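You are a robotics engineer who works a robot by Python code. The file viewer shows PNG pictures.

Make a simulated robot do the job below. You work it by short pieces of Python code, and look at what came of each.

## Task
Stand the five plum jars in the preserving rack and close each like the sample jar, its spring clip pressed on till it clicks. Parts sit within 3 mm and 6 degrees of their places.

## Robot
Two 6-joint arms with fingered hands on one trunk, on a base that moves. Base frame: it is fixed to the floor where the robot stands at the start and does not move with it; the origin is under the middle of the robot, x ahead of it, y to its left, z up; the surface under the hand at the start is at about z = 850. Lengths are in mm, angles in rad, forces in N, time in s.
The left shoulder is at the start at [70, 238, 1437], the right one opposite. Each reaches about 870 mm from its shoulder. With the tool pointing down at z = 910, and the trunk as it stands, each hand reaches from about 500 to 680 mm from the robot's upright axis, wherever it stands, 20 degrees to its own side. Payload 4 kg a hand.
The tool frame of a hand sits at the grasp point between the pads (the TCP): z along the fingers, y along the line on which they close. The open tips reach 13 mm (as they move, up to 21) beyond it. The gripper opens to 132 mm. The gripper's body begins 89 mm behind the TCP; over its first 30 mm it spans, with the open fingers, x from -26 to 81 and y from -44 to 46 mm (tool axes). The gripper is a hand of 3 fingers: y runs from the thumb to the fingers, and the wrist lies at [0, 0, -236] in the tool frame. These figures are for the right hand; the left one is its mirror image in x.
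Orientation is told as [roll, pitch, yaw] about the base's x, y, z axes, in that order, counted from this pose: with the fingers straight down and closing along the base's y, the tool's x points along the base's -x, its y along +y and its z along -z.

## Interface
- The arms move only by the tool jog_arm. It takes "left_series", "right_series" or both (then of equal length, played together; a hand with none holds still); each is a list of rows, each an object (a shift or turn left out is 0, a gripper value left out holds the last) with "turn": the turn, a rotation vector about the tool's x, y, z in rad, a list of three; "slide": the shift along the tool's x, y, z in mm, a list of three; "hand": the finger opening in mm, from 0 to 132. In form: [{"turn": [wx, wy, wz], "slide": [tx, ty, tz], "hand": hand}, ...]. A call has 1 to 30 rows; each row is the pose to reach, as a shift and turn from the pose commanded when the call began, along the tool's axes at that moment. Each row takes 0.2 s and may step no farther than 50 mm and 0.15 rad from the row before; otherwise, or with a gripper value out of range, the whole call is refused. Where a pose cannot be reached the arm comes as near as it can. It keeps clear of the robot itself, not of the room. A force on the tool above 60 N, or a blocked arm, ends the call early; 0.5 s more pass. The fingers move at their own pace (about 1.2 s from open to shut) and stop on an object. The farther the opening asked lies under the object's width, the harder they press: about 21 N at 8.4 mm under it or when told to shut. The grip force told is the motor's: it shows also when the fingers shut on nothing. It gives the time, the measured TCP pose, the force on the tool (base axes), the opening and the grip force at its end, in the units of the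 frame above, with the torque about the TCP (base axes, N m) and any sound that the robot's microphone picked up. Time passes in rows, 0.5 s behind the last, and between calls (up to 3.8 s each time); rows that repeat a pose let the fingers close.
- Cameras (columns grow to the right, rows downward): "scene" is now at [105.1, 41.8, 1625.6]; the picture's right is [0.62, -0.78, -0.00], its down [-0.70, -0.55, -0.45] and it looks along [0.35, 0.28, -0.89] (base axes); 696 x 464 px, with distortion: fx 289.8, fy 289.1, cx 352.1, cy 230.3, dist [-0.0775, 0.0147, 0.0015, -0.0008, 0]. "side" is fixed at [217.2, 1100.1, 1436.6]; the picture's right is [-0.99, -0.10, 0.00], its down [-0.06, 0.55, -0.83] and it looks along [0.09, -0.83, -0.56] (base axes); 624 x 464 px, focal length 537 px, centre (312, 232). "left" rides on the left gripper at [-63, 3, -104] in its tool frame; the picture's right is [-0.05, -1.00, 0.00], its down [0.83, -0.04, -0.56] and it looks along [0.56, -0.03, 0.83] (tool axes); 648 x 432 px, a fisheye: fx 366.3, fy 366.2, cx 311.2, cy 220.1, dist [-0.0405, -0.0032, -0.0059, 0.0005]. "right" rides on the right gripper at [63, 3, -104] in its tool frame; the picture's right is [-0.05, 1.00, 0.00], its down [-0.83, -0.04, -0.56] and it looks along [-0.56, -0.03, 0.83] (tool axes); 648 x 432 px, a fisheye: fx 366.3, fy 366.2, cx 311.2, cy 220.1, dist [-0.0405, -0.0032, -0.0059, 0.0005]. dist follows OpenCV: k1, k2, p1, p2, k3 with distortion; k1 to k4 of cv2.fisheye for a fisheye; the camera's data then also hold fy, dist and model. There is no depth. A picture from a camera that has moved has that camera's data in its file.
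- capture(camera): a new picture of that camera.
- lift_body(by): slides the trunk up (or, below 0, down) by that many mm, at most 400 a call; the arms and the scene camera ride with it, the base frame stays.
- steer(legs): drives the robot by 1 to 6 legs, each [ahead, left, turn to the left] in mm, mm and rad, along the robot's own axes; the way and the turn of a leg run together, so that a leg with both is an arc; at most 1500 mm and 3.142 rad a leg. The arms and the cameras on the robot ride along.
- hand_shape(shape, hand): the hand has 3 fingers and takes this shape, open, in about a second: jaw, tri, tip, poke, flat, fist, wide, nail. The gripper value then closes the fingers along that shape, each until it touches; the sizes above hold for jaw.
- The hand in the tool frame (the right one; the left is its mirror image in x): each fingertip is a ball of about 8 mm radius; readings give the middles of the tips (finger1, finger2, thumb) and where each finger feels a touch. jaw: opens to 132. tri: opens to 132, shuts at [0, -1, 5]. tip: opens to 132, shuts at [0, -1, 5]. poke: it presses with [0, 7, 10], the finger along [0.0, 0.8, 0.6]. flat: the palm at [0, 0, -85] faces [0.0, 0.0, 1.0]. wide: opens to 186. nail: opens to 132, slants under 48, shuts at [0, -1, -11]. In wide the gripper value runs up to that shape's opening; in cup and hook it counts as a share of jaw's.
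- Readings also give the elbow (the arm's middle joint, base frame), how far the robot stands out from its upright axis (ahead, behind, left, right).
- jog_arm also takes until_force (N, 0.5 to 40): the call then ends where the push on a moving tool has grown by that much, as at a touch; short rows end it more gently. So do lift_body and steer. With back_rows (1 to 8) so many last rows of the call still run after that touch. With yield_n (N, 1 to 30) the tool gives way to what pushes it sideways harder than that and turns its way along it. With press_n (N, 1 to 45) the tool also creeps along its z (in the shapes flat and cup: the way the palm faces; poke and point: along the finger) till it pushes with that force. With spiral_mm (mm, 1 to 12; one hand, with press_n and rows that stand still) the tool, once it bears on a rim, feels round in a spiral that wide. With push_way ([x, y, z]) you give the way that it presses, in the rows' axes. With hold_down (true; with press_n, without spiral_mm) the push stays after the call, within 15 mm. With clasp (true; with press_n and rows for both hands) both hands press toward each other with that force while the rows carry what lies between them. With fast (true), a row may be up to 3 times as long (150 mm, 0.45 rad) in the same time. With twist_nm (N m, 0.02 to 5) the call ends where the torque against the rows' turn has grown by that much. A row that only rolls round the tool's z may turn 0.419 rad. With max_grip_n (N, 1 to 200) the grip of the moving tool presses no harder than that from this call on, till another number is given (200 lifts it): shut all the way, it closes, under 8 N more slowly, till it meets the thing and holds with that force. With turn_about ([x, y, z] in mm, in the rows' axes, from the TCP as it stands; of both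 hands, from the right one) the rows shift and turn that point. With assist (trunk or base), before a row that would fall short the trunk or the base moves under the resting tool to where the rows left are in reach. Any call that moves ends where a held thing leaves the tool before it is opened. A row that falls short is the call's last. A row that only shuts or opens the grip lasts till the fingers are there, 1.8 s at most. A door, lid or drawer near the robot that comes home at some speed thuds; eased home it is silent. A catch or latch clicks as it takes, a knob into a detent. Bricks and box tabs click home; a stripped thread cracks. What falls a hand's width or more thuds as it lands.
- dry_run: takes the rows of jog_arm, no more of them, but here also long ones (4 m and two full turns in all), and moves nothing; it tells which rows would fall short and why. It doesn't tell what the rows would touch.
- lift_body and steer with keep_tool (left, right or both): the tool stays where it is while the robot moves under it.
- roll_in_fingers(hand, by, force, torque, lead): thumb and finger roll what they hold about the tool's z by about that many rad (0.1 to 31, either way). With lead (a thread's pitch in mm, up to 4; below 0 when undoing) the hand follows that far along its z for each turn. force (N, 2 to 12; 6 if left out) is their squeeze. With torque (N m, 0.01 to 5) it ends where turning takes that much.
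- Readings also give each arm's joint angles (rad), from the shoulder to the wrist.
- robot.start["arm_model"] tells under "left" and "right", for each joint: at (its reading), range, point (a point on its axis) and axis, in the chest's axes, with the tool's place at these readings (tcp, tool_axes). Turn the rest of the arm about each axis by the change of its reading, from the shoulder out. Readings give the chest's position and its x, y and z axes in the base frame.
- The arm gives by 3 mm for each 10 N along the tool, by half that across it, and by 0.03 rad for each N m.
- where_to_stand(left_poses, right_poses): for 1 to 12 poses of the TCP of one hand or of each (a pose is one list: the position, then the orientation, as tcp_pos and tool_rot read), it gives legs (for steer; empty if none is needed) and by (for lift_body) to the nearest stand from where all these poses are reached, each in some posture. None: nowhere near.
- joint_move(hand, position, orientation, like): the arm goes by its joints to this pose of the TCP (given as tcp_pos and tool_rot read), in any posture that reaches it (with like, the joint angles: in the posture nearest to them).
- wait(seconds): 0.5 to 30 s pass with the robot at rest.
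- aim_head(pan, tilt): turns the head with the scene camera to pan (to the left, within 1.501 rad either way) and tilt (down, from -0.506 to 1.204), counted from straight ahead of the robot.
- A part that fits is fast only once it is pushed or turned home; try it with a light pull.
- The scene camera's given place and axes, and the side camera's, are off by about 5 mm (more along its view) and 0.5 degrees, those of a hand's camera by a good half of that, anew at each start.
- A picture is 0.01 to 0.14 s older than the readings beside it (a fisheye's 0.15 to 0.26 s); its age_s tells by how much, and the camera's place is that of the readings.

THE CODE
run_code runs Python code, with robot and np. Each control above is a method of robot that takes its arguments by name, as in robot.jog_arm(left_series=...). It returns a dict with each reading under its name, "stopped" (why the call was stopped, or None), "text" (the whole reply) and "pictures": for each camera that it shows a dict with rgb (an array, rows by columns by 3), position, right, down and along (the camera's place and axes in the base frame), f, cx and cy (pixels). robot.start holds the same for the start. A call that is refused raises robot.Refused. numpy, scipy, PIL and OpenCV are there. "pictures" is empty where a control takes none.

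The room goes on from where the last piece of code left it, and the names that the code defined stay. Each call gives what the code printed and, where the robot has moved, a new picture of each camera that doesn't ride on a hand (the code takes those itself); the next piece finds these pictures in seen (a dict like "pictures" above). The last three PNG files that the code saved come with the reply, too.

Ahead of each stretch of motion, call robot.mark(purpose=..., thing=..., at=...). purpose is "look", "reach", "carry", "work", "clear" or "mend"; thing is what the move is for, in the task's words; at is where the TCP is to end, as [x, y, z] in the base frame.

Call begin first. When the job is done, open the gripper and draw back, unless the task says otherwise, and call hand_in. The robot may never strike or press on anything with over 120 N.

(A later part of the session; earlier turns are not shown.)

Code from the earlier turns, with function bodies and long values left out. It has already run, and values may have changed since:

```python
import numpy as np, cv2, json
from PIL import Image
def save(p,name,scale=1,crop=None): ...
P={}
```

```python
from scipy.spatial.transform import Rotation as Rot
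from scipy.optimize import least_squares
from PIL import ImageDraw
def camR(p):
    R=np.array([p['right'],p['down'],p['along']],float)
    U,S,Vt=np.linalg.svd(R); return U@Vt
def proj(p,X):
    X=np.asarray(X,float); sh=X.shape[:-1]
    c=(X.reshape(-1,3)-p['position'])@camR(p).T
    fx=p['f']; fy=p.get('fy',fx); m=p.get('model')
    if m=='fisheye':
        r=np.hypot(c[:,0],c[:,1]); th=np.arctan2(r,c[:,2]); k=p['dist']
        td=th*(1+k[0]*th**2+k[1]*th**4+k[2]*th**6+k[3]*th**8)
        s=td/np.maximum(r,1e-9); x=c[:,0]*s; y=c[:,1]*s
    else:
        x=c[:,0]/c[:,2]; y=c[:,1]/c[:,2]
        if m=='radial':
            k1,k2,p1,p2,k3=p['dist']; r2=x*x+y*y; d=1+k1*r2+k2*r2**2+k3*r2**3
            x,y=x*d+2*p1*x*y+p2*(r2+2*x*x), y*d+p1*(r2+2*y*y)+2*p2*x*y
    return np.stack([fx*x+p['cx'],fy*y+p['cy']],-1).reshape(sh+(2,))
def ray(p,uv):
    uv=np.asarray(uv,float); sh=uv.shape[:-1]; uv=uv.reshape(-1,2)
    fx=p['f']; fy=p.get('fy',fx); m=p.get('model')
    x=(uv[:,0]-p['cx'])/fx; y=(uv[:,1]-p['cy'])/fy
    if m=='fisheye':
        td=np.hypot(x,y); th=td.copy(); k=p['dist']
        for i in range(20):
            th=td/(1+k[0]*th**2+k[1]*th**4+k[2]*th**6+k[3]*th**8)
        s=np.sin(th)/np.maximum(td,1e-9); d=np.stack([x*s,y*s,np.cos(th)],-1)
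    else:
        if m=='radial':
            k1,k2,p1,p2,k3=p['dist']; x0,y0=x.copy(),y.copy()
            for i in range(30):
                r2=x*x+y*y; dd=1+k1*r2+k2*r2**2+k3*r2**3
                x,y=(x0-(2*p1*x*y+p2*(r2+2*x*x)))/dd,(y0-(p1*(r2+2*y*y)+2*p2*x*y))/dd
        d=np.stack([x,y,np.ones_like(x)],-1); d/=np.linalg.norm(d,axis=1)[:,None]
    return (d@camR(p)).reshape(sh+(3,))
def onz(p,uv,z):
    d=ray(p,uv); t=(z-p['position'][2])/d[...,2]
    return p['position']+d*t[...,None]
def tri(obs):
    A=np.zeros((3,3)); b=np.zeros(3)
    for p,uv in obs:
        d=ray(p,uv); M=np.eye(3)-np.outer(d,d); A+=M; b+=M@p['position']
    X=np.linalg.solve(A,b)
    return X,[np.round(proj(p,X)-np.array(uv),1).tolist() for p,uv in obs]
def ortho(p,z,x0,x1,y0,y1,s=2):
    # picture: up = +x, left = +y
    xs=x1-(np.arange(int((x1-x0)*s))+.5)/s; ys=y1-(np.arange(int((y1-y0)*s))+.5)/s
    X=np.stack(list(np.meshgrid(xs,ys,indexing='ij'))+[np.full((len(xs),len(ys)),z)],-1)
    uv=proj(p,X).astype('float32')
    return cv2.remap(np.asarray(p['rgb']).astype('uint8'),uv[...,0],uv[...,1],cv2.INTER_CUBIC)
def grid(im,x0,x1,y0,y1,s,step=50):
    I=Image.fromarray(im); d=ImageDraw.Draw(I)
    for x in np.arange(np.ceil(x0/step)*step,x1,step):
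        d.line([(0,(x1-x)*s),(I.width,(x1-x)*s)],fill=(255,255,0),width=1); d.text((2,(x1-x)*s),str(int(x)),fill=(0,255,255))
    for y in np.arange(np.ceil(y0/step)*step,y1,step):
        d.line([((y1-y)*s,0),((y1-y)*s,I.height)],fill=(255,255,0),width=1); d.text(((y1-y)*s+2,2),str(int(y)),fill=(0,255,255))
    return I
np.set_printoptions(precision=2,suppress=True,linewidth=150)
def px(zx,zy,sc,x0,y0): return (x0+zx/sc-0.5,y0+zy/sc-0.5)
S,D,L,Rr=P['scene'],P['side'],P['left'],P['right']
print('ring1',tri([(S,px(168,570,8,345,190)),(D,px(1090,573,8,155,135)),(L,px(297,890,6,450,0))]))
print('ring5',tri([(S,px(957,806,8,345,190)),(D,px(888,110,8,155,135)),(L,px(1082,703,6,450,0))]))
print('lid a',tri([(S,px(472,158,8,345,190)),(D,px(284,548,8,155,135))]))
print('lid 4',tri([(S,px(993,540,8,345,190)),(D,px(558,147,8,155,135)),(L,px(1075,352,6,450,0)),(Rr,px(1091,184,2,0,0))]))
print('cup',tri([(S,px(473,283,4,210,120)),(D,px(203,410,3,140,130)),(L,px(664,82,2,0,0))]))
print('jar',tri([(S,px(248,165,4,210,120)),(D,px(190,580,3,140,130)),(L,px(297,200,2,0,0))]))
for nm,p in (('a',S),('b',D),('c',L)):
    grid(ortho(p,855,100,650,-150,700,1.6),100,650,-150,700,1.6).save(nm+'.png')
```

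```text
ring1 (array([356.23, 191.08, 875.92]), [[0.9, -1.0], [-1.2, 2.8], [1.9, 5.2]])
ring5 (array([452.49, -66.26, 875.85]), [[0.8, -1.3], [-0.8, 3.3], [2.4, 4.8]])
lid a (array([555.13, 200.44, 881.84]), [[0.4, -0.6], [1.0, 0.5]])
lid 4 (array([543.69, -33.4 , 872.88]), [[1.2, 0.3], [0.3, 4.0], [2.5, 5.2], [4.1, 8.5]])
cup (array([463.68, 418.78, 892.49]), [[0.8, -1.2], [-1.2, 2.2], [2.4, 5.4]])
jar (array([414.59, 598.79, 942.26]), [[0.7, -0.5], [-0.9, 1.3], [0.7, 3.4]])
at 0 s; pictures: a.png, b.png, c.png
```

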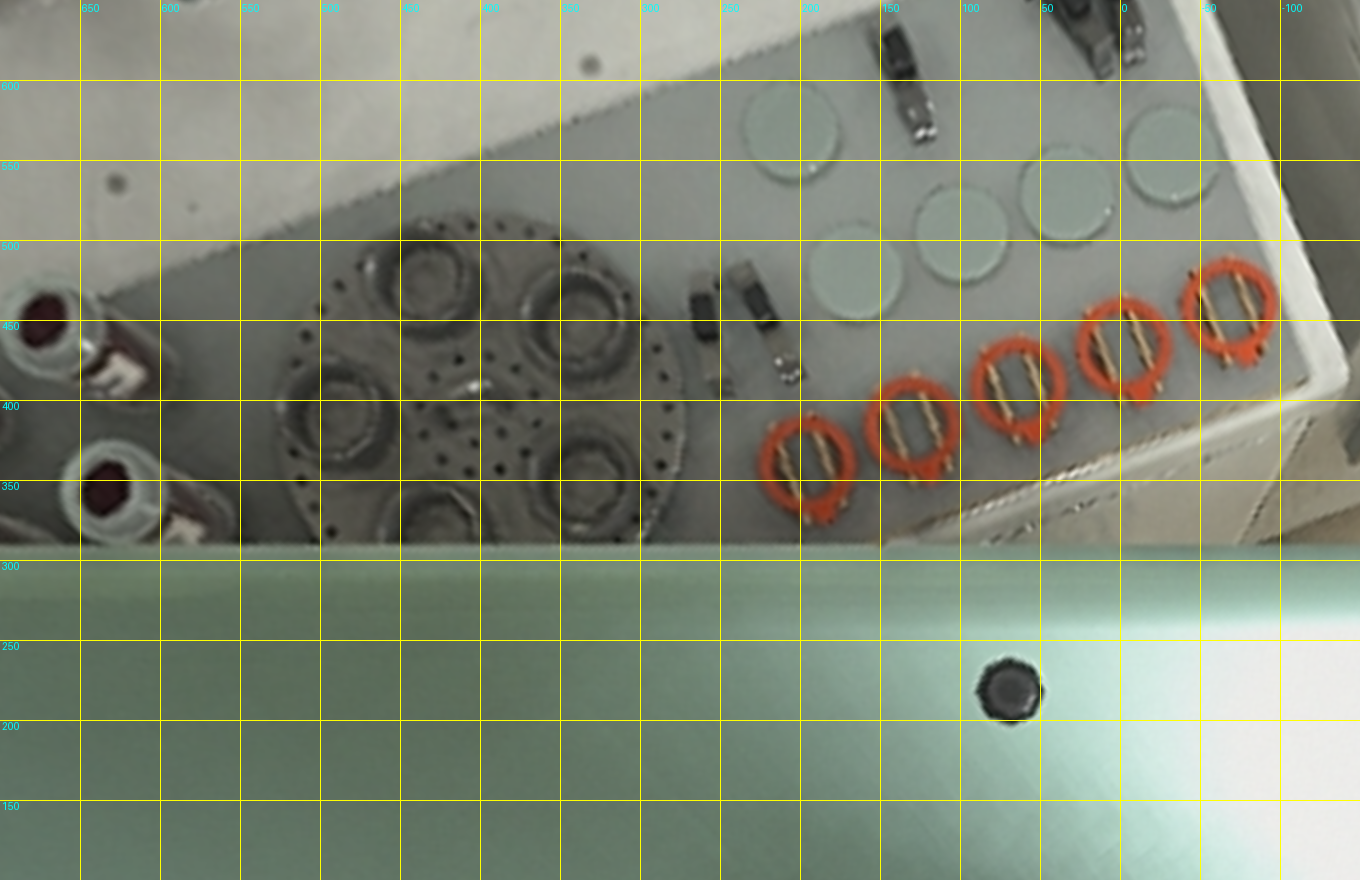

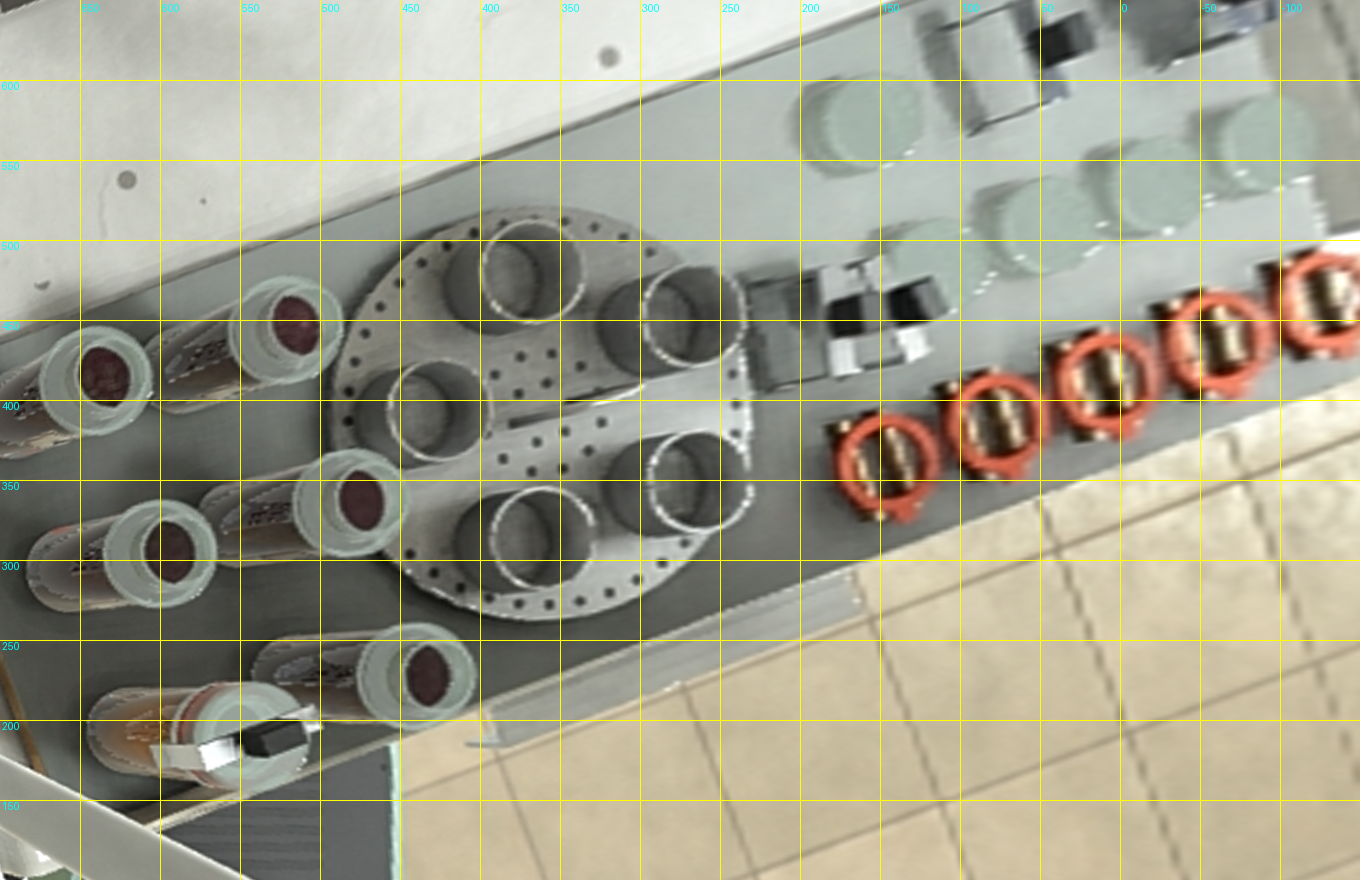

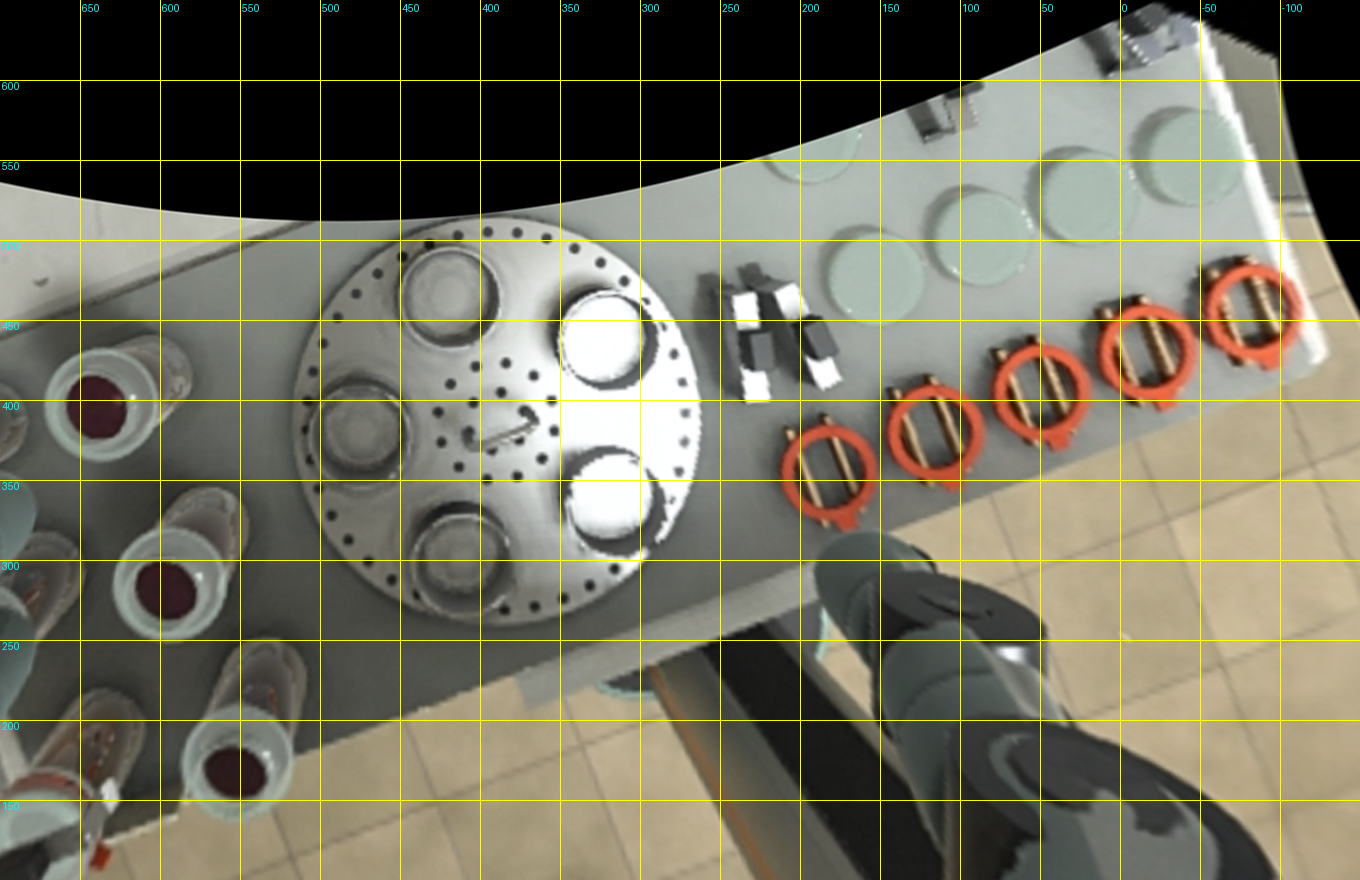

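```python
AM=robot.start['arm_model']
R0=np.diag([-1.,1,-1])
def rpy2R(r): return Rot.from_euler('xyz',r).as_matrix()@R0
def R2rpy(R): return Rot.from_matrix(R@R0.T).as_euler('xyz')
def rv(a,t): return cv2.Rodrigues(np.asarray(a,float)*t)[0]
def fk(h,q,full=False):
    m=AM[h]; R=np.eye(3); t=np.zeros(3); pts=[]; axs=[]
    for i in range(7):
        p=np.array(m['point'][i]); a=np.array(m['axis'][i],float)
        pts.append(R@p+t); axs.append(R@a)
        if i==2: continue
        Ri=rv(a/np.linalg.norm(a),q[i]-m['at'][i]); t=R@(p-Ri@p)+t; R=R@Ri
    T=R@np.array(m['tcp'])+t; A=R@np.array(m['tool_axes']).T
    return (T,A,np.array(pts),np.array(axs)) if full else (T,A)
IDX=[0,1,3,4,5,6]
def ik(h,pos,R,q0,it=60):
    q=np.array(q0,float); rg=np.array(AM[h]['range'])
    for k in range(it):
        T,A,pts,axs=fk(h,q,True)
        e=np.r_[pos-T,200*Rot.from_matrix(R@A.T).as_rotvec()]
        if np.linalg.norm(e)<0.2: break
        J=np.array([np.r_[np.cross(axs[i],T-pts[i]),200*axs[i]] for i in IDX]).T
        dq=np.linalg.solve(J.T@J+25*np.eye(6),J.T@e); m=np.abs(dq).max()
        if m>0.3: dq*=0.3/m
        q[IDX]+=dq; q=np.clip(q,rg[:,0],rg[:,1])
    return q,np.linalg.norm(e)
def margin(h,q):
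    rg=np.array(AM[h]['range']); return np.minimum(q-rg[:,0],rg[:,1]-q)[IDX]
def yawR(y): return rpy2R([0,0,y])
for h in ('left','right'):
    T,A,pts,axs=fk(h,AM[h]['at'],True); print(h,np.linalg.norm(pts[3]-pts[1]),np.linalg.norm(pts[5]-pts[3]))
qL=np.array(AM['left']['at']); qR=np.array(AM['right']['at'])
tg={'jarN':(225,535,935),'jarF':(390,690,935),'jarM':(300,665,935),'cupN':(305,410,945),'cupF':(463,420,945),'cupNR':(342,325,945),'cupUp':(342,325,1060),'ring1':(356,191,880),'ring5':(452,-66,880),'lid5':(544,-33,880),'clipF':(635,5,900),'lidA':(555,200,880)}
for dz in (50,0,-100,-200):
  print('dz',dz)
  for n,t in tg.items():
    c=np.array([4,1.5,1437+dz]); s=''
    for h,q0 in (('left',qL),('left',[0.3,0.3,0,1.3,0,-1.6,-1.5]),('right',qR)):
        q,e=ik(h,np.array(t)-c,yawR(0),q0)
        s+=f' | {h[0]} '+(str(q[IDX]) if e<1 else f'-- {e:.0f}').ljust(38)
    print(n.ljust(6),s)
```

```text
left 321.99847825727375 316.8921109778532
right 321.9949378484078 316.8675117458399
dz 50
jarN    | l [-0.93  1.35  1.72 -1.97  0.69 -1.34]  | l [-0.93  1.35  1.72  1.18 -0.68  1.8 ]  | r -- 861                                
jarF    | l -- 283                                 | l [ 0.57  0.8   0.31  0.72 -1.17  0.73]  | r -- 901                                
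jarM    | l [-0.21  1.02  1.06 -1.96  1.13 -2.05]  | l [-0.21  1.02  1.06  1.18 -1.12  1.09]  | r -- 888                                
cupN    | l -- 132                                 | l [-0.42  0.75  1.88  0.69 -1.39  1.79]  | r -- 772                                
cupF    | l -- 180                                 | l [ 0.17  0.46  1.37  0.45 -1.57  1.48]  | r -- 538                                
cupNR   | l -- 154                                 | l [-0.25  0.36  1.9   0.35 -1.63  1.68]  | r -- 719                                
cupUp   | l -- 1                                   | l [-0.2   0.57  2.19  0.6  -1.9   1.91]  | r -- 746                                
ring1   | l -- 320                                 | l [-0.18 -0.15  1.67 -0.15 -1.49  1.56]  | r -- 420                                
ring5   | l -- 578                                 | l -- 139                                 | r [ 0.17 -0.38  1.2  -0.38 -1.39 -1.43] 
lid5    | l -- 556                                 | l -- 27                                  | r [ 0.7  -0.33  0.39 -0.28 -1.14 -1.23] 
clipF   | l -- 530                                 | l -- 71                                  | r -- 75                                 
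lidA    | l -- 373                                 | l [ 0.53 -0.07  0.77 -0.06 -1.31  1.62]  | r -- 239                                
dz 0
jarN    | l -- 91                                  | l -- 77                                  | r -- 774                                
jarF    | l -- 189                                 | l [ 0.31  0.91  0.74  0.88 -1.35  0.93]  | r -- 919                                
jarM    | l -- 68                                  | l [-0.42  1.23  1.23  1.39 -1.07  1.21]  | r -- 869                                
cupN    | l -- 17                                  | l [-0.48  0.96  2.02  0.84 -1.38  1.95]  | r -- 781                                
cupF    | l -- 97                                  | l [ 0.17  0.52  1.52  0.51 -1.69  1.54]  | r -- 535                                
cupNR   | l -- 65                                  | l [-0.24  0.44  2.04  0.44 -1.76  1.77]  | r -- 730                                
cupUp   | l [-0.83  2.45  2.29 -1.78  0.45 -0.32]  | l [-0.13  0.69  2.29  0.76 -1.98  2.05]  | r -- 759                                
ring1   | l -- 259                                 | l [-0.2  -0.18  1.84 -0.17 -1.64  1.52]  | r -- 606                                
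ring5   | l -- 542                                 | l -- 194                                 | r -- 21                                 
lid5    | l -- 514                                 | l -- 44                                  | r [ 0.54 -0.37  0.82 -0.32 -1.4  -1.31] 
clipF   | l -- 493                                 | l -- 46                                  | r -- 51                                 
lidA    | l -- 317                                 | l [ 0.47 -0.08  1.03 -0.07 -1.51  1.61]  | r -- 239                                
dz -100
jarN    | l -- 114                                 | l -- 189                                 | r -- 715                                
jarF    | l [-1.11  2.01  1.07 -0.59  0.81 -2.22]  | l [ 0.15  1.13  1.07  1.12 -1.5   1.12]  | r -- 865                                
jarM    | l -- 78                                  | l -- 68                                  | r -- 955                                
cupN    | l -- 38                                  | l -- 38                                  | r -- 721                                
cupF    | l [-0.99  2.5   1.72 -0.81  0.47 -1.37]  | l [ 0.23  0.64  1.72  0.67 -1.92  1.67]  | r -- 741                                
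cupNR   | l [-0.9   2.49  2.26 -1.85  0.41 -0.23]  | l [-0.16  0.65  2.26  0.71 -1.96  2.  ]  | r -- 754                                
cupUp   | l [-0.4   2.23  2.39 -1.44  0.83 -0.67]  | l -- 29                                  | r -- 701                                
ring1   | l -- 182                                 | l [-0.15 -0.26  2.12 -0.28 -1.95  1.43]  | r -- 645                                
ring5   | l -- 485                                 | l -- 322                                 | r -- 94                                 
lid5    | l -- 453                                 | l -- 113                                 | r -- 35                                 
clipF   | l -- 440                                 | l -- 13                                  | r -- 9                                  
lidA    | l -- 233                                 | l [ 0.47 -0.09  1.35 -0.08 -1.82  1.59]  | r -- 248                                
dz -200
jarN    | l -- 188                                 | l -- 192                                 | r -- 697                                
jarF    | l [ 0.07  1.37  1.21 -1.78  1.57 -1.93]  | l [ 0.07  1.38  1.21  1.36 -1.57  1.21]  | r -- 826                                
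jarM    | l -- 153                                 | l -- 157                                 | r -- 814                                
cupN    | l -- 59                                  | l -- 59                                  | r -- 707                                
cupF    | l [-0.67  2.4   1.82 -0.92  0.73 -1.31]  | l -- 41                                  | r -- 785                                
cupNR   | l [-0.46  2.25  2.38 -1.48  0.77 -0.63]  | l -- 23                                  | r -- 698                                
cupUp   | l [-0.05  2.25  2.38 -1.09  1.06 -0.87]  | l -- 115                                 | r -- 690                                
ring1   | l -- 168                                 | l -- 82                                  | r -- 653                                
ring5   | l -- 429                                 | l -- 581                                 | r -- 164                                
lid5    | l -- 415                                 | l -- 160                                 | r -- 76                                 
clipF   | l -- 415                                 | l -- 7                                   | r -- 15                                 
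lidA    | l -- 207                                 | l -- 27                                  | r -- 294
at 0 s; pictures: none, as the robot has not moved
```

```python
from scipy import ndimage as ndi
def blobs(p,sig=1.5,thr=6,mask=None):
    g=np.asarray(p['rgb']).astype(float).mean(2); g=np.log(g+10)*100
    lg=ndi.gaussian_laplace(g,sig)*sig**2
    mx=(lg==ndi.maximum_filter(lg,5))&(lg>thr)
    out=[]
    for v,u in zip(*np.nonzero(mx)):
        if v<3 or u<3 or v>g.shape[0]-4 or u>g.shape[1]-4: continue
        a=lg[v-1:v+2,u-1:u+2]
        gx=(a[1,2]-a[1,0])/2; gy=(a[2,1]-a[0,1])/2
        H=np.array([[a[1,2]-2*a[1,1]+a[1,0],(a[2,2]-a[2,0]-a[0,2]+a[0,0])/4],[0,a[2,1]-2*a[1,1]+a[0,1]]]); H[1,0]=H[0,1]
        ev=np.linalg.eigvalsh(H)
        if ev[1]>=0 or ev[0]/ev[1]>5: continue
        d=-np.linalg.solve(H,[gx,gy])
        if np.abs(d).max()>1: continue
        out.append((u+d[0],v+d[1],lg[v,u]))
    return np.array(out)
def overlay(p,name,sc=2,crop=None,pts=(),lines=()):
    im=Image.fromarray(np.asarray(p['rgb']).astype('uint8'))
    if crop is None: crop=(0,0,im.width,im.height)
    crop=tuple(int(c) for c in crop)
    im=im.crop(crop); im=im.resize((int(im.width*sc),int(im.height*sc)),Image.LANCZOS); d=ImageDraw.Draw(im)
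    f=lambda uv:((uv[0]+.5-crop[0])*sc,(uv[1]+.5-crop[1])*sc)
    for uv in pts:
        x,y=f(uv); d.ellipse([x-2,y-2,x+2,y+2],fill=(255,0,255))
    cols=[(255,255,0),(0,255,255),(255,0,255),(0,255,0),(255,128,0),(80,80,255)]
    for i,l in enumerate(lines):
        d.line([f(uv) for uv in l],fill=cols[i%len(cols)],width=1)
    im.save(name)
BL={}
for n,p,sig,c,z in (('a',L,1.5,(388,388),868),('b',D,1.3,(388,388),868),('c',S,1.0,(388,388),868)):
    b=blobs(p,sig,5); X=onz(p,b[:,:2],z); r=np.hypot(X[:,0]-c[0],X[:,1]-c[1]); k=(r<130)
    BL[n]=b[k]
    uv=proj(p,np.array([[c[0]+140*np.cos(a),c[1]+140*np.sin(a),z] for a in np.linspace(0,6.28,30)]))
    cr=(max(0,uv[:,0].min()),max(0,uv[:,1].min()),uv[:,0].max(),uv[:,1].max())
    overlay(p,n+'.png',int(1000/(cr[2]-cr[0])),cr,b[k][:,:2])
```

```text
at 0 s; pictures: a.png, b.png, c.png
```

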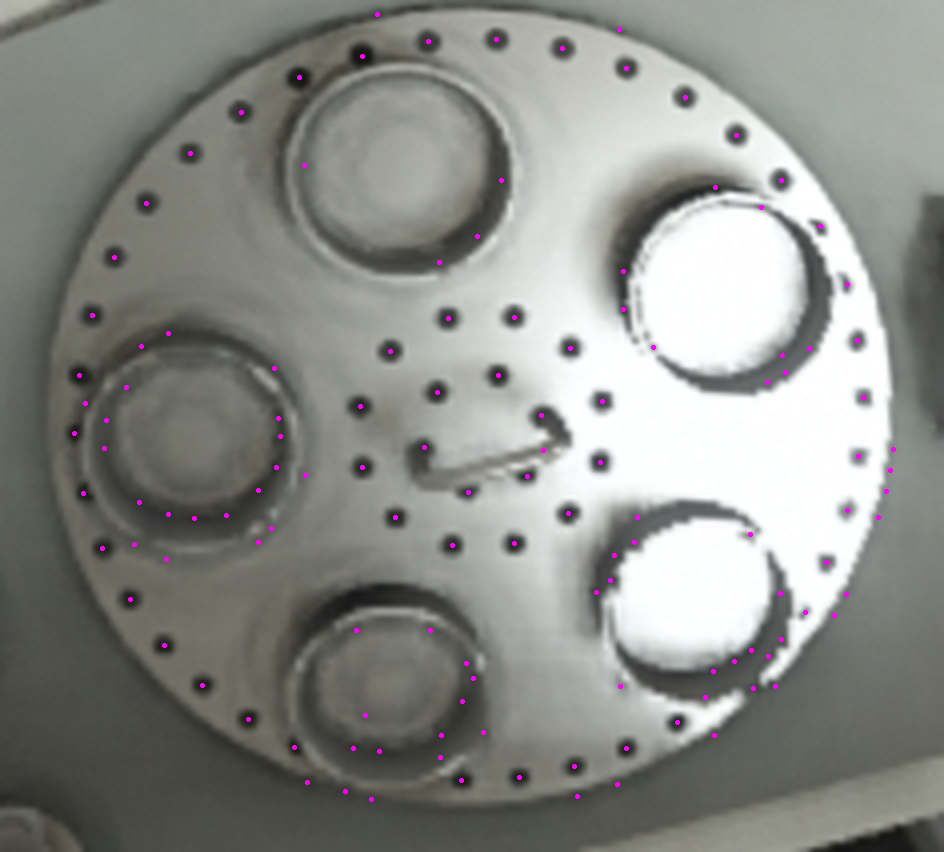

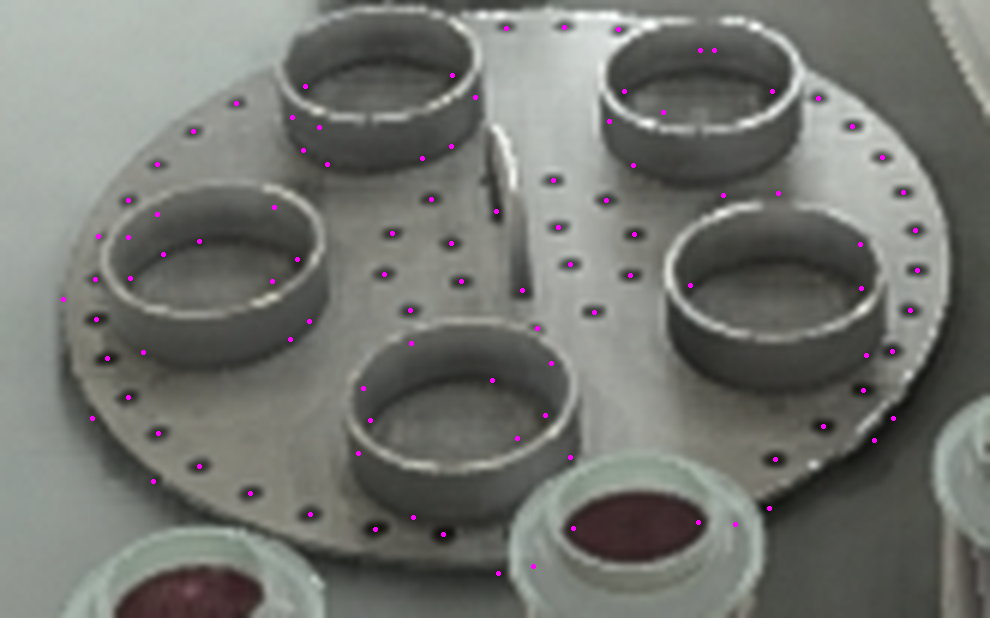

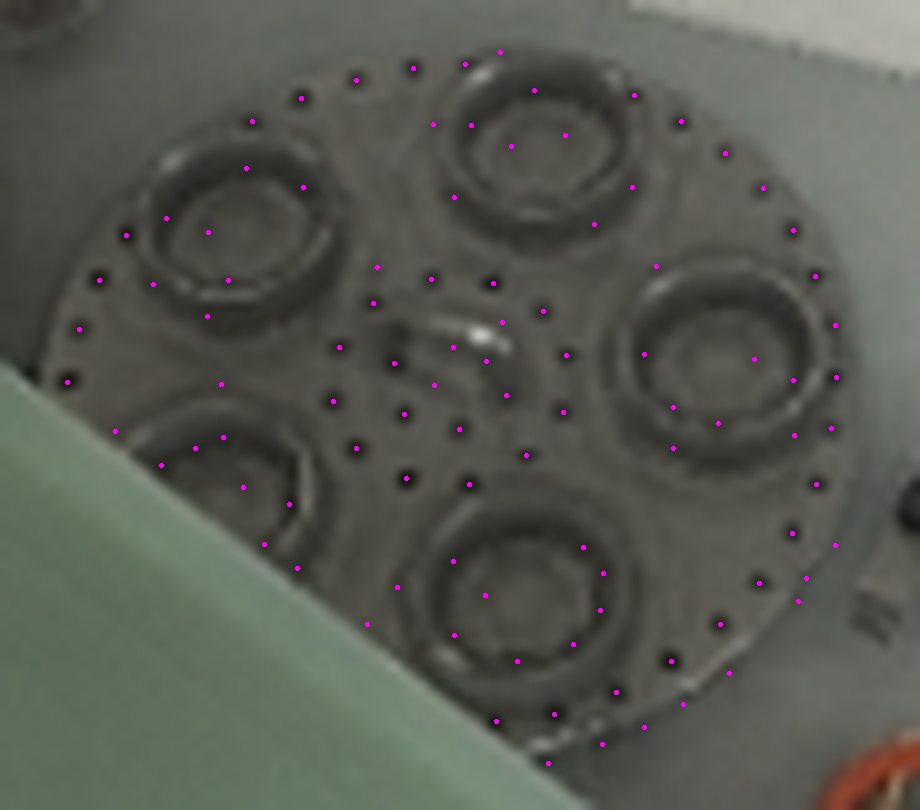

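```python
b=BL['a']; X=onz(L,b[:,:2],868)
c=np.array([389,391.])
for it in range(4):
    r=np.hypot(*(X[:,:2]-c).T); k=(abs(r-113)<[6,3,2,1.2][it])&(b[:,2]>10)
    s=least_squares(lambda v:np.hypot(*(X[k,:2]-v[:2]).T)-v[2],[*c,113],loss='soft_l1',f_scale=.3); c=s.x[:2]
print(s.x)
r=np.hypot(*(X[:,:2]-c).T); a=np.degrees(np.arctan2(*(X[:,:2]-c).T[::-1]))
for lo,hi in ((110,116),(30,40),(12,24)):
    k=(r>lo)&(r<hi); o=np.argsort(a[k]); print(np.c_[r[k],a[k],b[k,2]][o].T)
```

```text
[391.52 391.26 113.  ]
[[ 115.6   115.67  115.78  115.54  115.25  113.    111.07  114.81  114.57  114.28  114.64  114.44  115.88  115.74  113.94  113.77  113.63  113.62
   113.56  113.57  113.57  113.    113.82  113.66  114.1   114.46  114.65  114.75  115.14  113.    115.9   115.69  115.77  115.95  110.09]
 [-177.67 -168.49 -159.55 -150.81 -141.69 -135.56 -124.81 -105.96  -96.94  -88.15  -78.74  -69.81  -61.08  -51.63  -42.76  -33.61  -24.58  -15.46
    -6.29    2.73   11.91   20.99   30.04   39.23   48.24   57.44   66.4    75.37   84.43   88.69  111.27  120.18  129.19  137.88  163.95]
 [  66.6    62.34   63.76   71.12   84.92   21.     25.05   46.65   35.36   38.25   43.29   51.96   28.82   38.12   61.9    62.     60.02   55.72
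    53.27   50.72   45.37   75.35   67.65   44.7    45.3    45.63   47.48   47.59   53.14   13.3    49.51   57.11   60.49   63.44   10.9 ]]
[[  36.86   36.41   35.55   35.23   34.57   34.44   34.4    34.99   35.63   36.22   36.87   36.82]
 [-160.08 -130.99 -101.49  -71.02  -40.39   -9.48   21.54   52.49   82.8   112.77  141.54  171.  ]
 [  75.15   77.35   71.46   67.14   70.     70.07   65.06   59.8    61.02   61.06   65.03   68.22]]
[[  19.32   18.74   17.17   16.61   17.17   17.79   19.8 ]
 [-133.69 -105.74  -71.6    -9.76   54.55  112.79  172.28]
 [  64.57   20.23   52.8    74.57   67.4    42.52   51.28]]
at 0 s; pictures: none, as the robot has not moved
```

```python
def holes(v):
    cx,cy,z,ph,ro,rm,ri=v
    A=np.r_[ph+np.arange(40)*2*np.pi/40, ph+np.arange(12)*2*np.pi/12, ph+np.pi/6+np.arange(6)*2*np.pi/6]
    r=np.r_[[ro]*40,[rm]*12,[ri]*6]
    return np.c_[cx+r*np.cos(A),cy+r*np.sin(A),np.full(58,z)]
def corr(p,d):
    R=camR(p); q=dict(p)
    q['position']=np.asarray(p['position'])+R.T@d[:3]
    R2=Rot.from_rotvec(d[3:6]).as_matrix().T@R
    q['right'],q['down'],q['along']=R2
    return q
def match(p,b,H,tol):
    uv=proj(p,H); dd=np.linalg.norm(uv[:,None]-b[None,:,:2],axis=2); j=dd.argmin(1); k=dd.min(1)<tol
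    return np.nonzero(k)[0],b[j[k],:2]
# per picture matching with its own shift
def automatch(p,b,H,search=14,tol=1.5):
    uv=proj(p,H); best=None
    df=(b[None,:,:2]-uv[:,None]).reshape(-1,2); df=df[np.linalg.norm(df,axis=1)<search]
    if len(df)==0: return np.array([],int),np.zeros((0,2))
    sc=[np.exp(-np.sum((df-d)**2,1)/2/1.5**2).sum() for d in df]; d=df[np.argmax(sc)]
    dd=np.linalg.norm((uv+d)[:,None]-b[None,:,:2],axis=2); j=dd.argmin(1); k=dd.min(1)<3*tol
    I,U=np.nonzero(k)[0],b[j[k],:2]
    for t in (2*tol,tol,tol*0.6):
        if len(I)<4: break
        s=least_squares(lambda x:np.r_[(proj(corr(p,x),H[I])-U).ravel(),x[:3]/20,x[3:]/.05],np.zeros(6),loss='soft_l1',f_scale=.3,x_scale=[1,1,1,.003,.003,.003])
        I,U=match(corr(p,s.x),b,H,t)
    return I,U
RK=np.array([390.8,391.5,868,np.radians(21),114.6,35.7,18])
OBS=[]
for n,cam,p in (('a','left',L),('b','side',D),('c','scene',S)):
    I,U=automatch(p,BL[n],holes(RK),10,1.2); print(cam,len(I)); OBS.append((cam,p,I,U))
PTS={'ring1':[('scene',S,px(168,570,8,345,190)),('side',D,px(1090,573,8,155,135)),('left',L,px(297,890,6,450,0))],
'ring5':[('scene',S,px(957,806,8,345,190)),('side',D,px(888,110,8,155,135)),('left',L,px(1082,703,6,450,0))],
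'ring3':[('scene',S,px(557,687,8,345,190)),('side',D,px(978,320,8,155,135)),('left',L,px(755,780,6,450,0))],
'lid4':[('scene',S,px(993,540,8,345,190)),('side',D,px(558,147,8,155,135)),('left',L,px(1075,352,6,450,0)),('right',Rr,px(1091,184,2,0,0))],
'lid3':[('scene',S,px(803,486,8,345,190)),('side',D,px(588,247,8,155,135)),('left',L,px(919,364,6,450,0)),('right',Rr,px(1193,155,2,0,0))],
'lidA':[('scene',S,px(472,158,8,345,190)),('side',D,px(284,548,8,155,135))],
}
CN=['left','right','side','scene']; SG={'left':(2,.003),'right':(2,.003),'side':(4,.006),'scene':(4,.006)}
def bundle(verbose=True):
    global RK,CAL,PX
    names=list(PTS); X0=[tri([(p,uv) for c,p,uv in PTS[n]])[0] for n in names]
    def unpack(x): return x[:7],{c:x[7+6*i:13+6*i] for i,c in enumerate(CN)},x[31:31+3*len(names)].reshape(-1,3),x[31+3*len(names):].reshape(-1,6)
    def f(x):
        rk,cal,Xs,pp=unpack(x); H=holes(rk); r=[]
        for (c,p,I,U),d in zip(OBS,pp):
            r.append((proj(corr(p,cal[c]+d),H[I])-U).ravel()/0.25); r.append(d[:3]/.4); r.append(d[3:]/.001)
        for n,Xn in zip(names,Xs):
            for c,p,uv in PTS[n]: r.append((proj(corr(p,cal[c]),Xn)-uv)/0.7)
        for c in CN: r.append(cal[c][:3]/SG[c][0]); r.append(cal[c][3:]/SG[c][1])
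        return np.concatenate(r)
    x0=np.r_[RK,np.zeros(24),np.ravel(X0),np.zeros(6*len(OBS))]
    s=least_squares(f,x0,loss='soft_l1',f_scale=2,x_scale='jac')
    RK,CAL,Xs,pp=unpack(s.x); PX=dict(zip(names,Xs))
    sd=np.sqrt(np.diag(np.linalg.inv(s.jac.T@s.jac)))
    if verbose:
        print('rack',RK,np.degrees(RK[3]),'sd',sd[:7])
        for i,c in enumerate(CN): print(c,CAL[c][:3],np.degrees(CAL[c][3:]),'sd',sd[7+6*i:10+6*i],np.degrees(sd[10+6*i:13+6*i]))
        for (c,p,I,U),d in zip(OBS,pp): print(' ',c,len(I),'rms',np.sqrt(np.mean((proj(corr(p,CAL[c]+d),holes(RK)[I])-U)**2)).round(2),d[:3],np.degrees(d[3:]))
        for n in names: print(n,PX[n],[np.round(proj(corr(p,CAL[c]),PX[n])-uv,1).tolist() for c,p,uv in PTS[n]])
bundle()
```

```text
left 48
side 42
scene 42
rack [383.45 390.47 865.14   0.36 116.19  36.09  18.16] 20.442971162228307 sd [1.74 1.7  2.29 0.   0.41 0.15 0.14]
left [-0.61  2.96  1.04] [-0.33  0.    0.29] sd [1.65 1.9  1.64] [0.12 0.11 0.14]
right [0.02 3.04 1.15] [-0.1  -0.03  0.07] sd [1.91 2.07 2.  ] [0.18 0.17 0.17]
side [0.63 2.27 1.04] [-0.52  0.09 -0.08] sd [2.6  2.38 2.96] [0.09 0.13 0.11]
scene [1.63 1.22 0.78] [-0.25 -0.    0.04] sd [2.8  2.85 2.69] [0.18 0.17 0.15]
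  left 48 rms 0.17 [-0.04 -0.06 -0.03] [-0.    0.01 -0.  ]
  side 42 rms 0.12 [ 0.02 -0.05  0.  ] [0.02 0.01 0.  ]
  scene 42 rms 0.15 [-0.02  0.05  0.01] [-0.02 -0.01  0.01]
ring1 [352.4  188.7  866.86] [[0.1, 0.0], [-0.2, 0.1], [-0.0, 0.1]]
ring5 [449.33 -71.14 866.47] [[0.1, -0.1], [-0.1, -0.0], [-0.2, 0.1]]
ring3 [400.78  58.79 866.95] [[0.1, -0.1], [0.1, -0.1], [-0.1, -0.1]]
lid4 [542.14 -34.44 866.77] [[0.1, -0.0], [0.1, 0.1], [-0.3, 0.5], [-0.0, 0.3]]
lid3 [518.05  30.63 867.23] [[-0.1, -0.2], [-0.1, 0.5], [0.3, 0.2], [-0.0, 0.0]]
lidA [556.89 198.74 867.38] [[-0.0, 0.0], [-0.0, -0.0]]
at 0 s; pictures: none, as the robot has not moved
```

```python
Lc,Dc,Sc,Rc=corr(L,CAL['left']),corr(D,CAL['side']),corr(S,CAL['scene']),corr(Rr,CAL['right'])
def circ(c,r,n=60,a0=0,a1=2*np.pi):
    a=np.linspace(a0,a1,n); return np.c_[c[0]+r*np.cos(a),c[1]+r*np.sin(a),np.full(n,c[2])]
def fitcirc(obs,x0):
    # obs: list of (picture, [uv on the circle]); residual in mm on the plane
    def f(x): return np.concatenate([np.hypot(*(onz(p,np.array(uv),x[2])[:,:2]-x[:2]).T)-x[3] for p,uv in obs])
    s=least_squares(f,x0); return s.x,np.abs(s.fun).max()
Z=lambda l,sc,x0,y0:[px(a,b,sc,x0,y0) for a,b in l]
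# near jar: flange
print('flange',fitcirc([(Dc,Z([(248,225),(620,232),(430,357),(290,308),(570,318),(275,150)],9,300,280)),(Lc,Z([(752,440),(1121,465),(930,293),(960,607),(800,330),(1080,560)],8,110,190))],[225,535,935,29]))
print('neck top',fitcirc([(Dc,Z([(310,170),(560,175),(435,85),(435,250)],9,300,280)),(Lc,Z([(815,480),(1060,520),(950,595)],8,110,190))],[225,535,945,20]))
print('table dot1',tri([(Sc,px(351,129,4,210,120)),(Dc,proj(D,[650-180/1.6,700-127/1.6,855]))]))
print('table dot2',tri([(Sc,px(676,244,4,210,120)),(Dc,proj(D,[650-57/1.6,700-609/1.6,855]))]))
print('knob s',tri([(Dc,px(645,565,9,300,280)),(Lc,px(330,690,8,110,190))]))
print('knob1',tri([(Dc,px(728,570,8,155,135)),(Lc,px(217,545,6,450,0)),(Sc,px(184,283,8,345,190))]))
print('knob2',tri([(Dc,px(727,492,8,155,135)),(Lc,px(360,540,6,450,0)),(Sc,px(272,315,8,345,190))]))
print('knob3',tri([(Dc,px(232,305,8,155,135)),(Sc,px(686,160,8,345,190))]))
print('knob4',tri([(Dc,px(218,135,8,155,135)),(Sc,px(975,250,8,345,190))]))
print('knob5',tri([(Dc,px(200,92,8,155,135)),(Sc,px(1058,266,8,345,190))]))
print('handle top',tri([(Dc,proj(Dc,onz(Dc,px(345,375,3,140,130),900))),(Lc,px(712,232,2,0,0))]))
grid(ortho(Lc,935,130,460,480,780,3.5),130,460,480,780,3.5).save('a.png')
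grid(ortho(Dc,935,130,460,480,780,3.5),130,460,480,780,3.5).save('b.png')
grid(ortho(Dc,887,250,520,260,530,4),250,520,260,530,4).save('c.png')
```

```text
flange (array([223.5 , 534.43, 925.68,  29.56]), np.float64(1.3256691999696422))
neck top (array([223.51, 532.21, 935.61,  19.27]), np.float64(0.36416505459921567))
table dot1 (array([534.7 , 626.25, 847.79]), [[-0.0, 0.0], [-0.0, -0.0]])
table dot2 (array([609.49, 329.  , 847.86]), [[-0.0, 0.0], [-0.1, -0.0]])
knob s (array([191.8 , 633.46, 955.43]), [[-0.4, 0.3], [0.2, 0.4]])
knob1 (array([431.73, 243.99, 896.97]), [[-0.3, -0.2], [-0.1, 0.0], [-0.1, 0.2]])
knob2 (array([439.09, 212.  , 898.88]), [[-0.6, 0.0], [0.7, 0.1], [-0.4, 0.3]])
knob3 (array([587.01, 130.06, 898.54]), [[0.1, 0.1], [0.0, -0.1]])
knob4 (array([622.52,  27.5 , 896.28]), [[0.2, 0.1], [0.1, -0.2]])
knob5 (array([636.2 ,   0.22, 896.  ]), [[0.3, 0.2], [0.1, -0.2]])
handle top (array([384.43, 390.53, 893.88]), [[0.7, -0.4], [-0.5, -1.0]])
at 0 s; pictures: a.png, b.png, c.png
```

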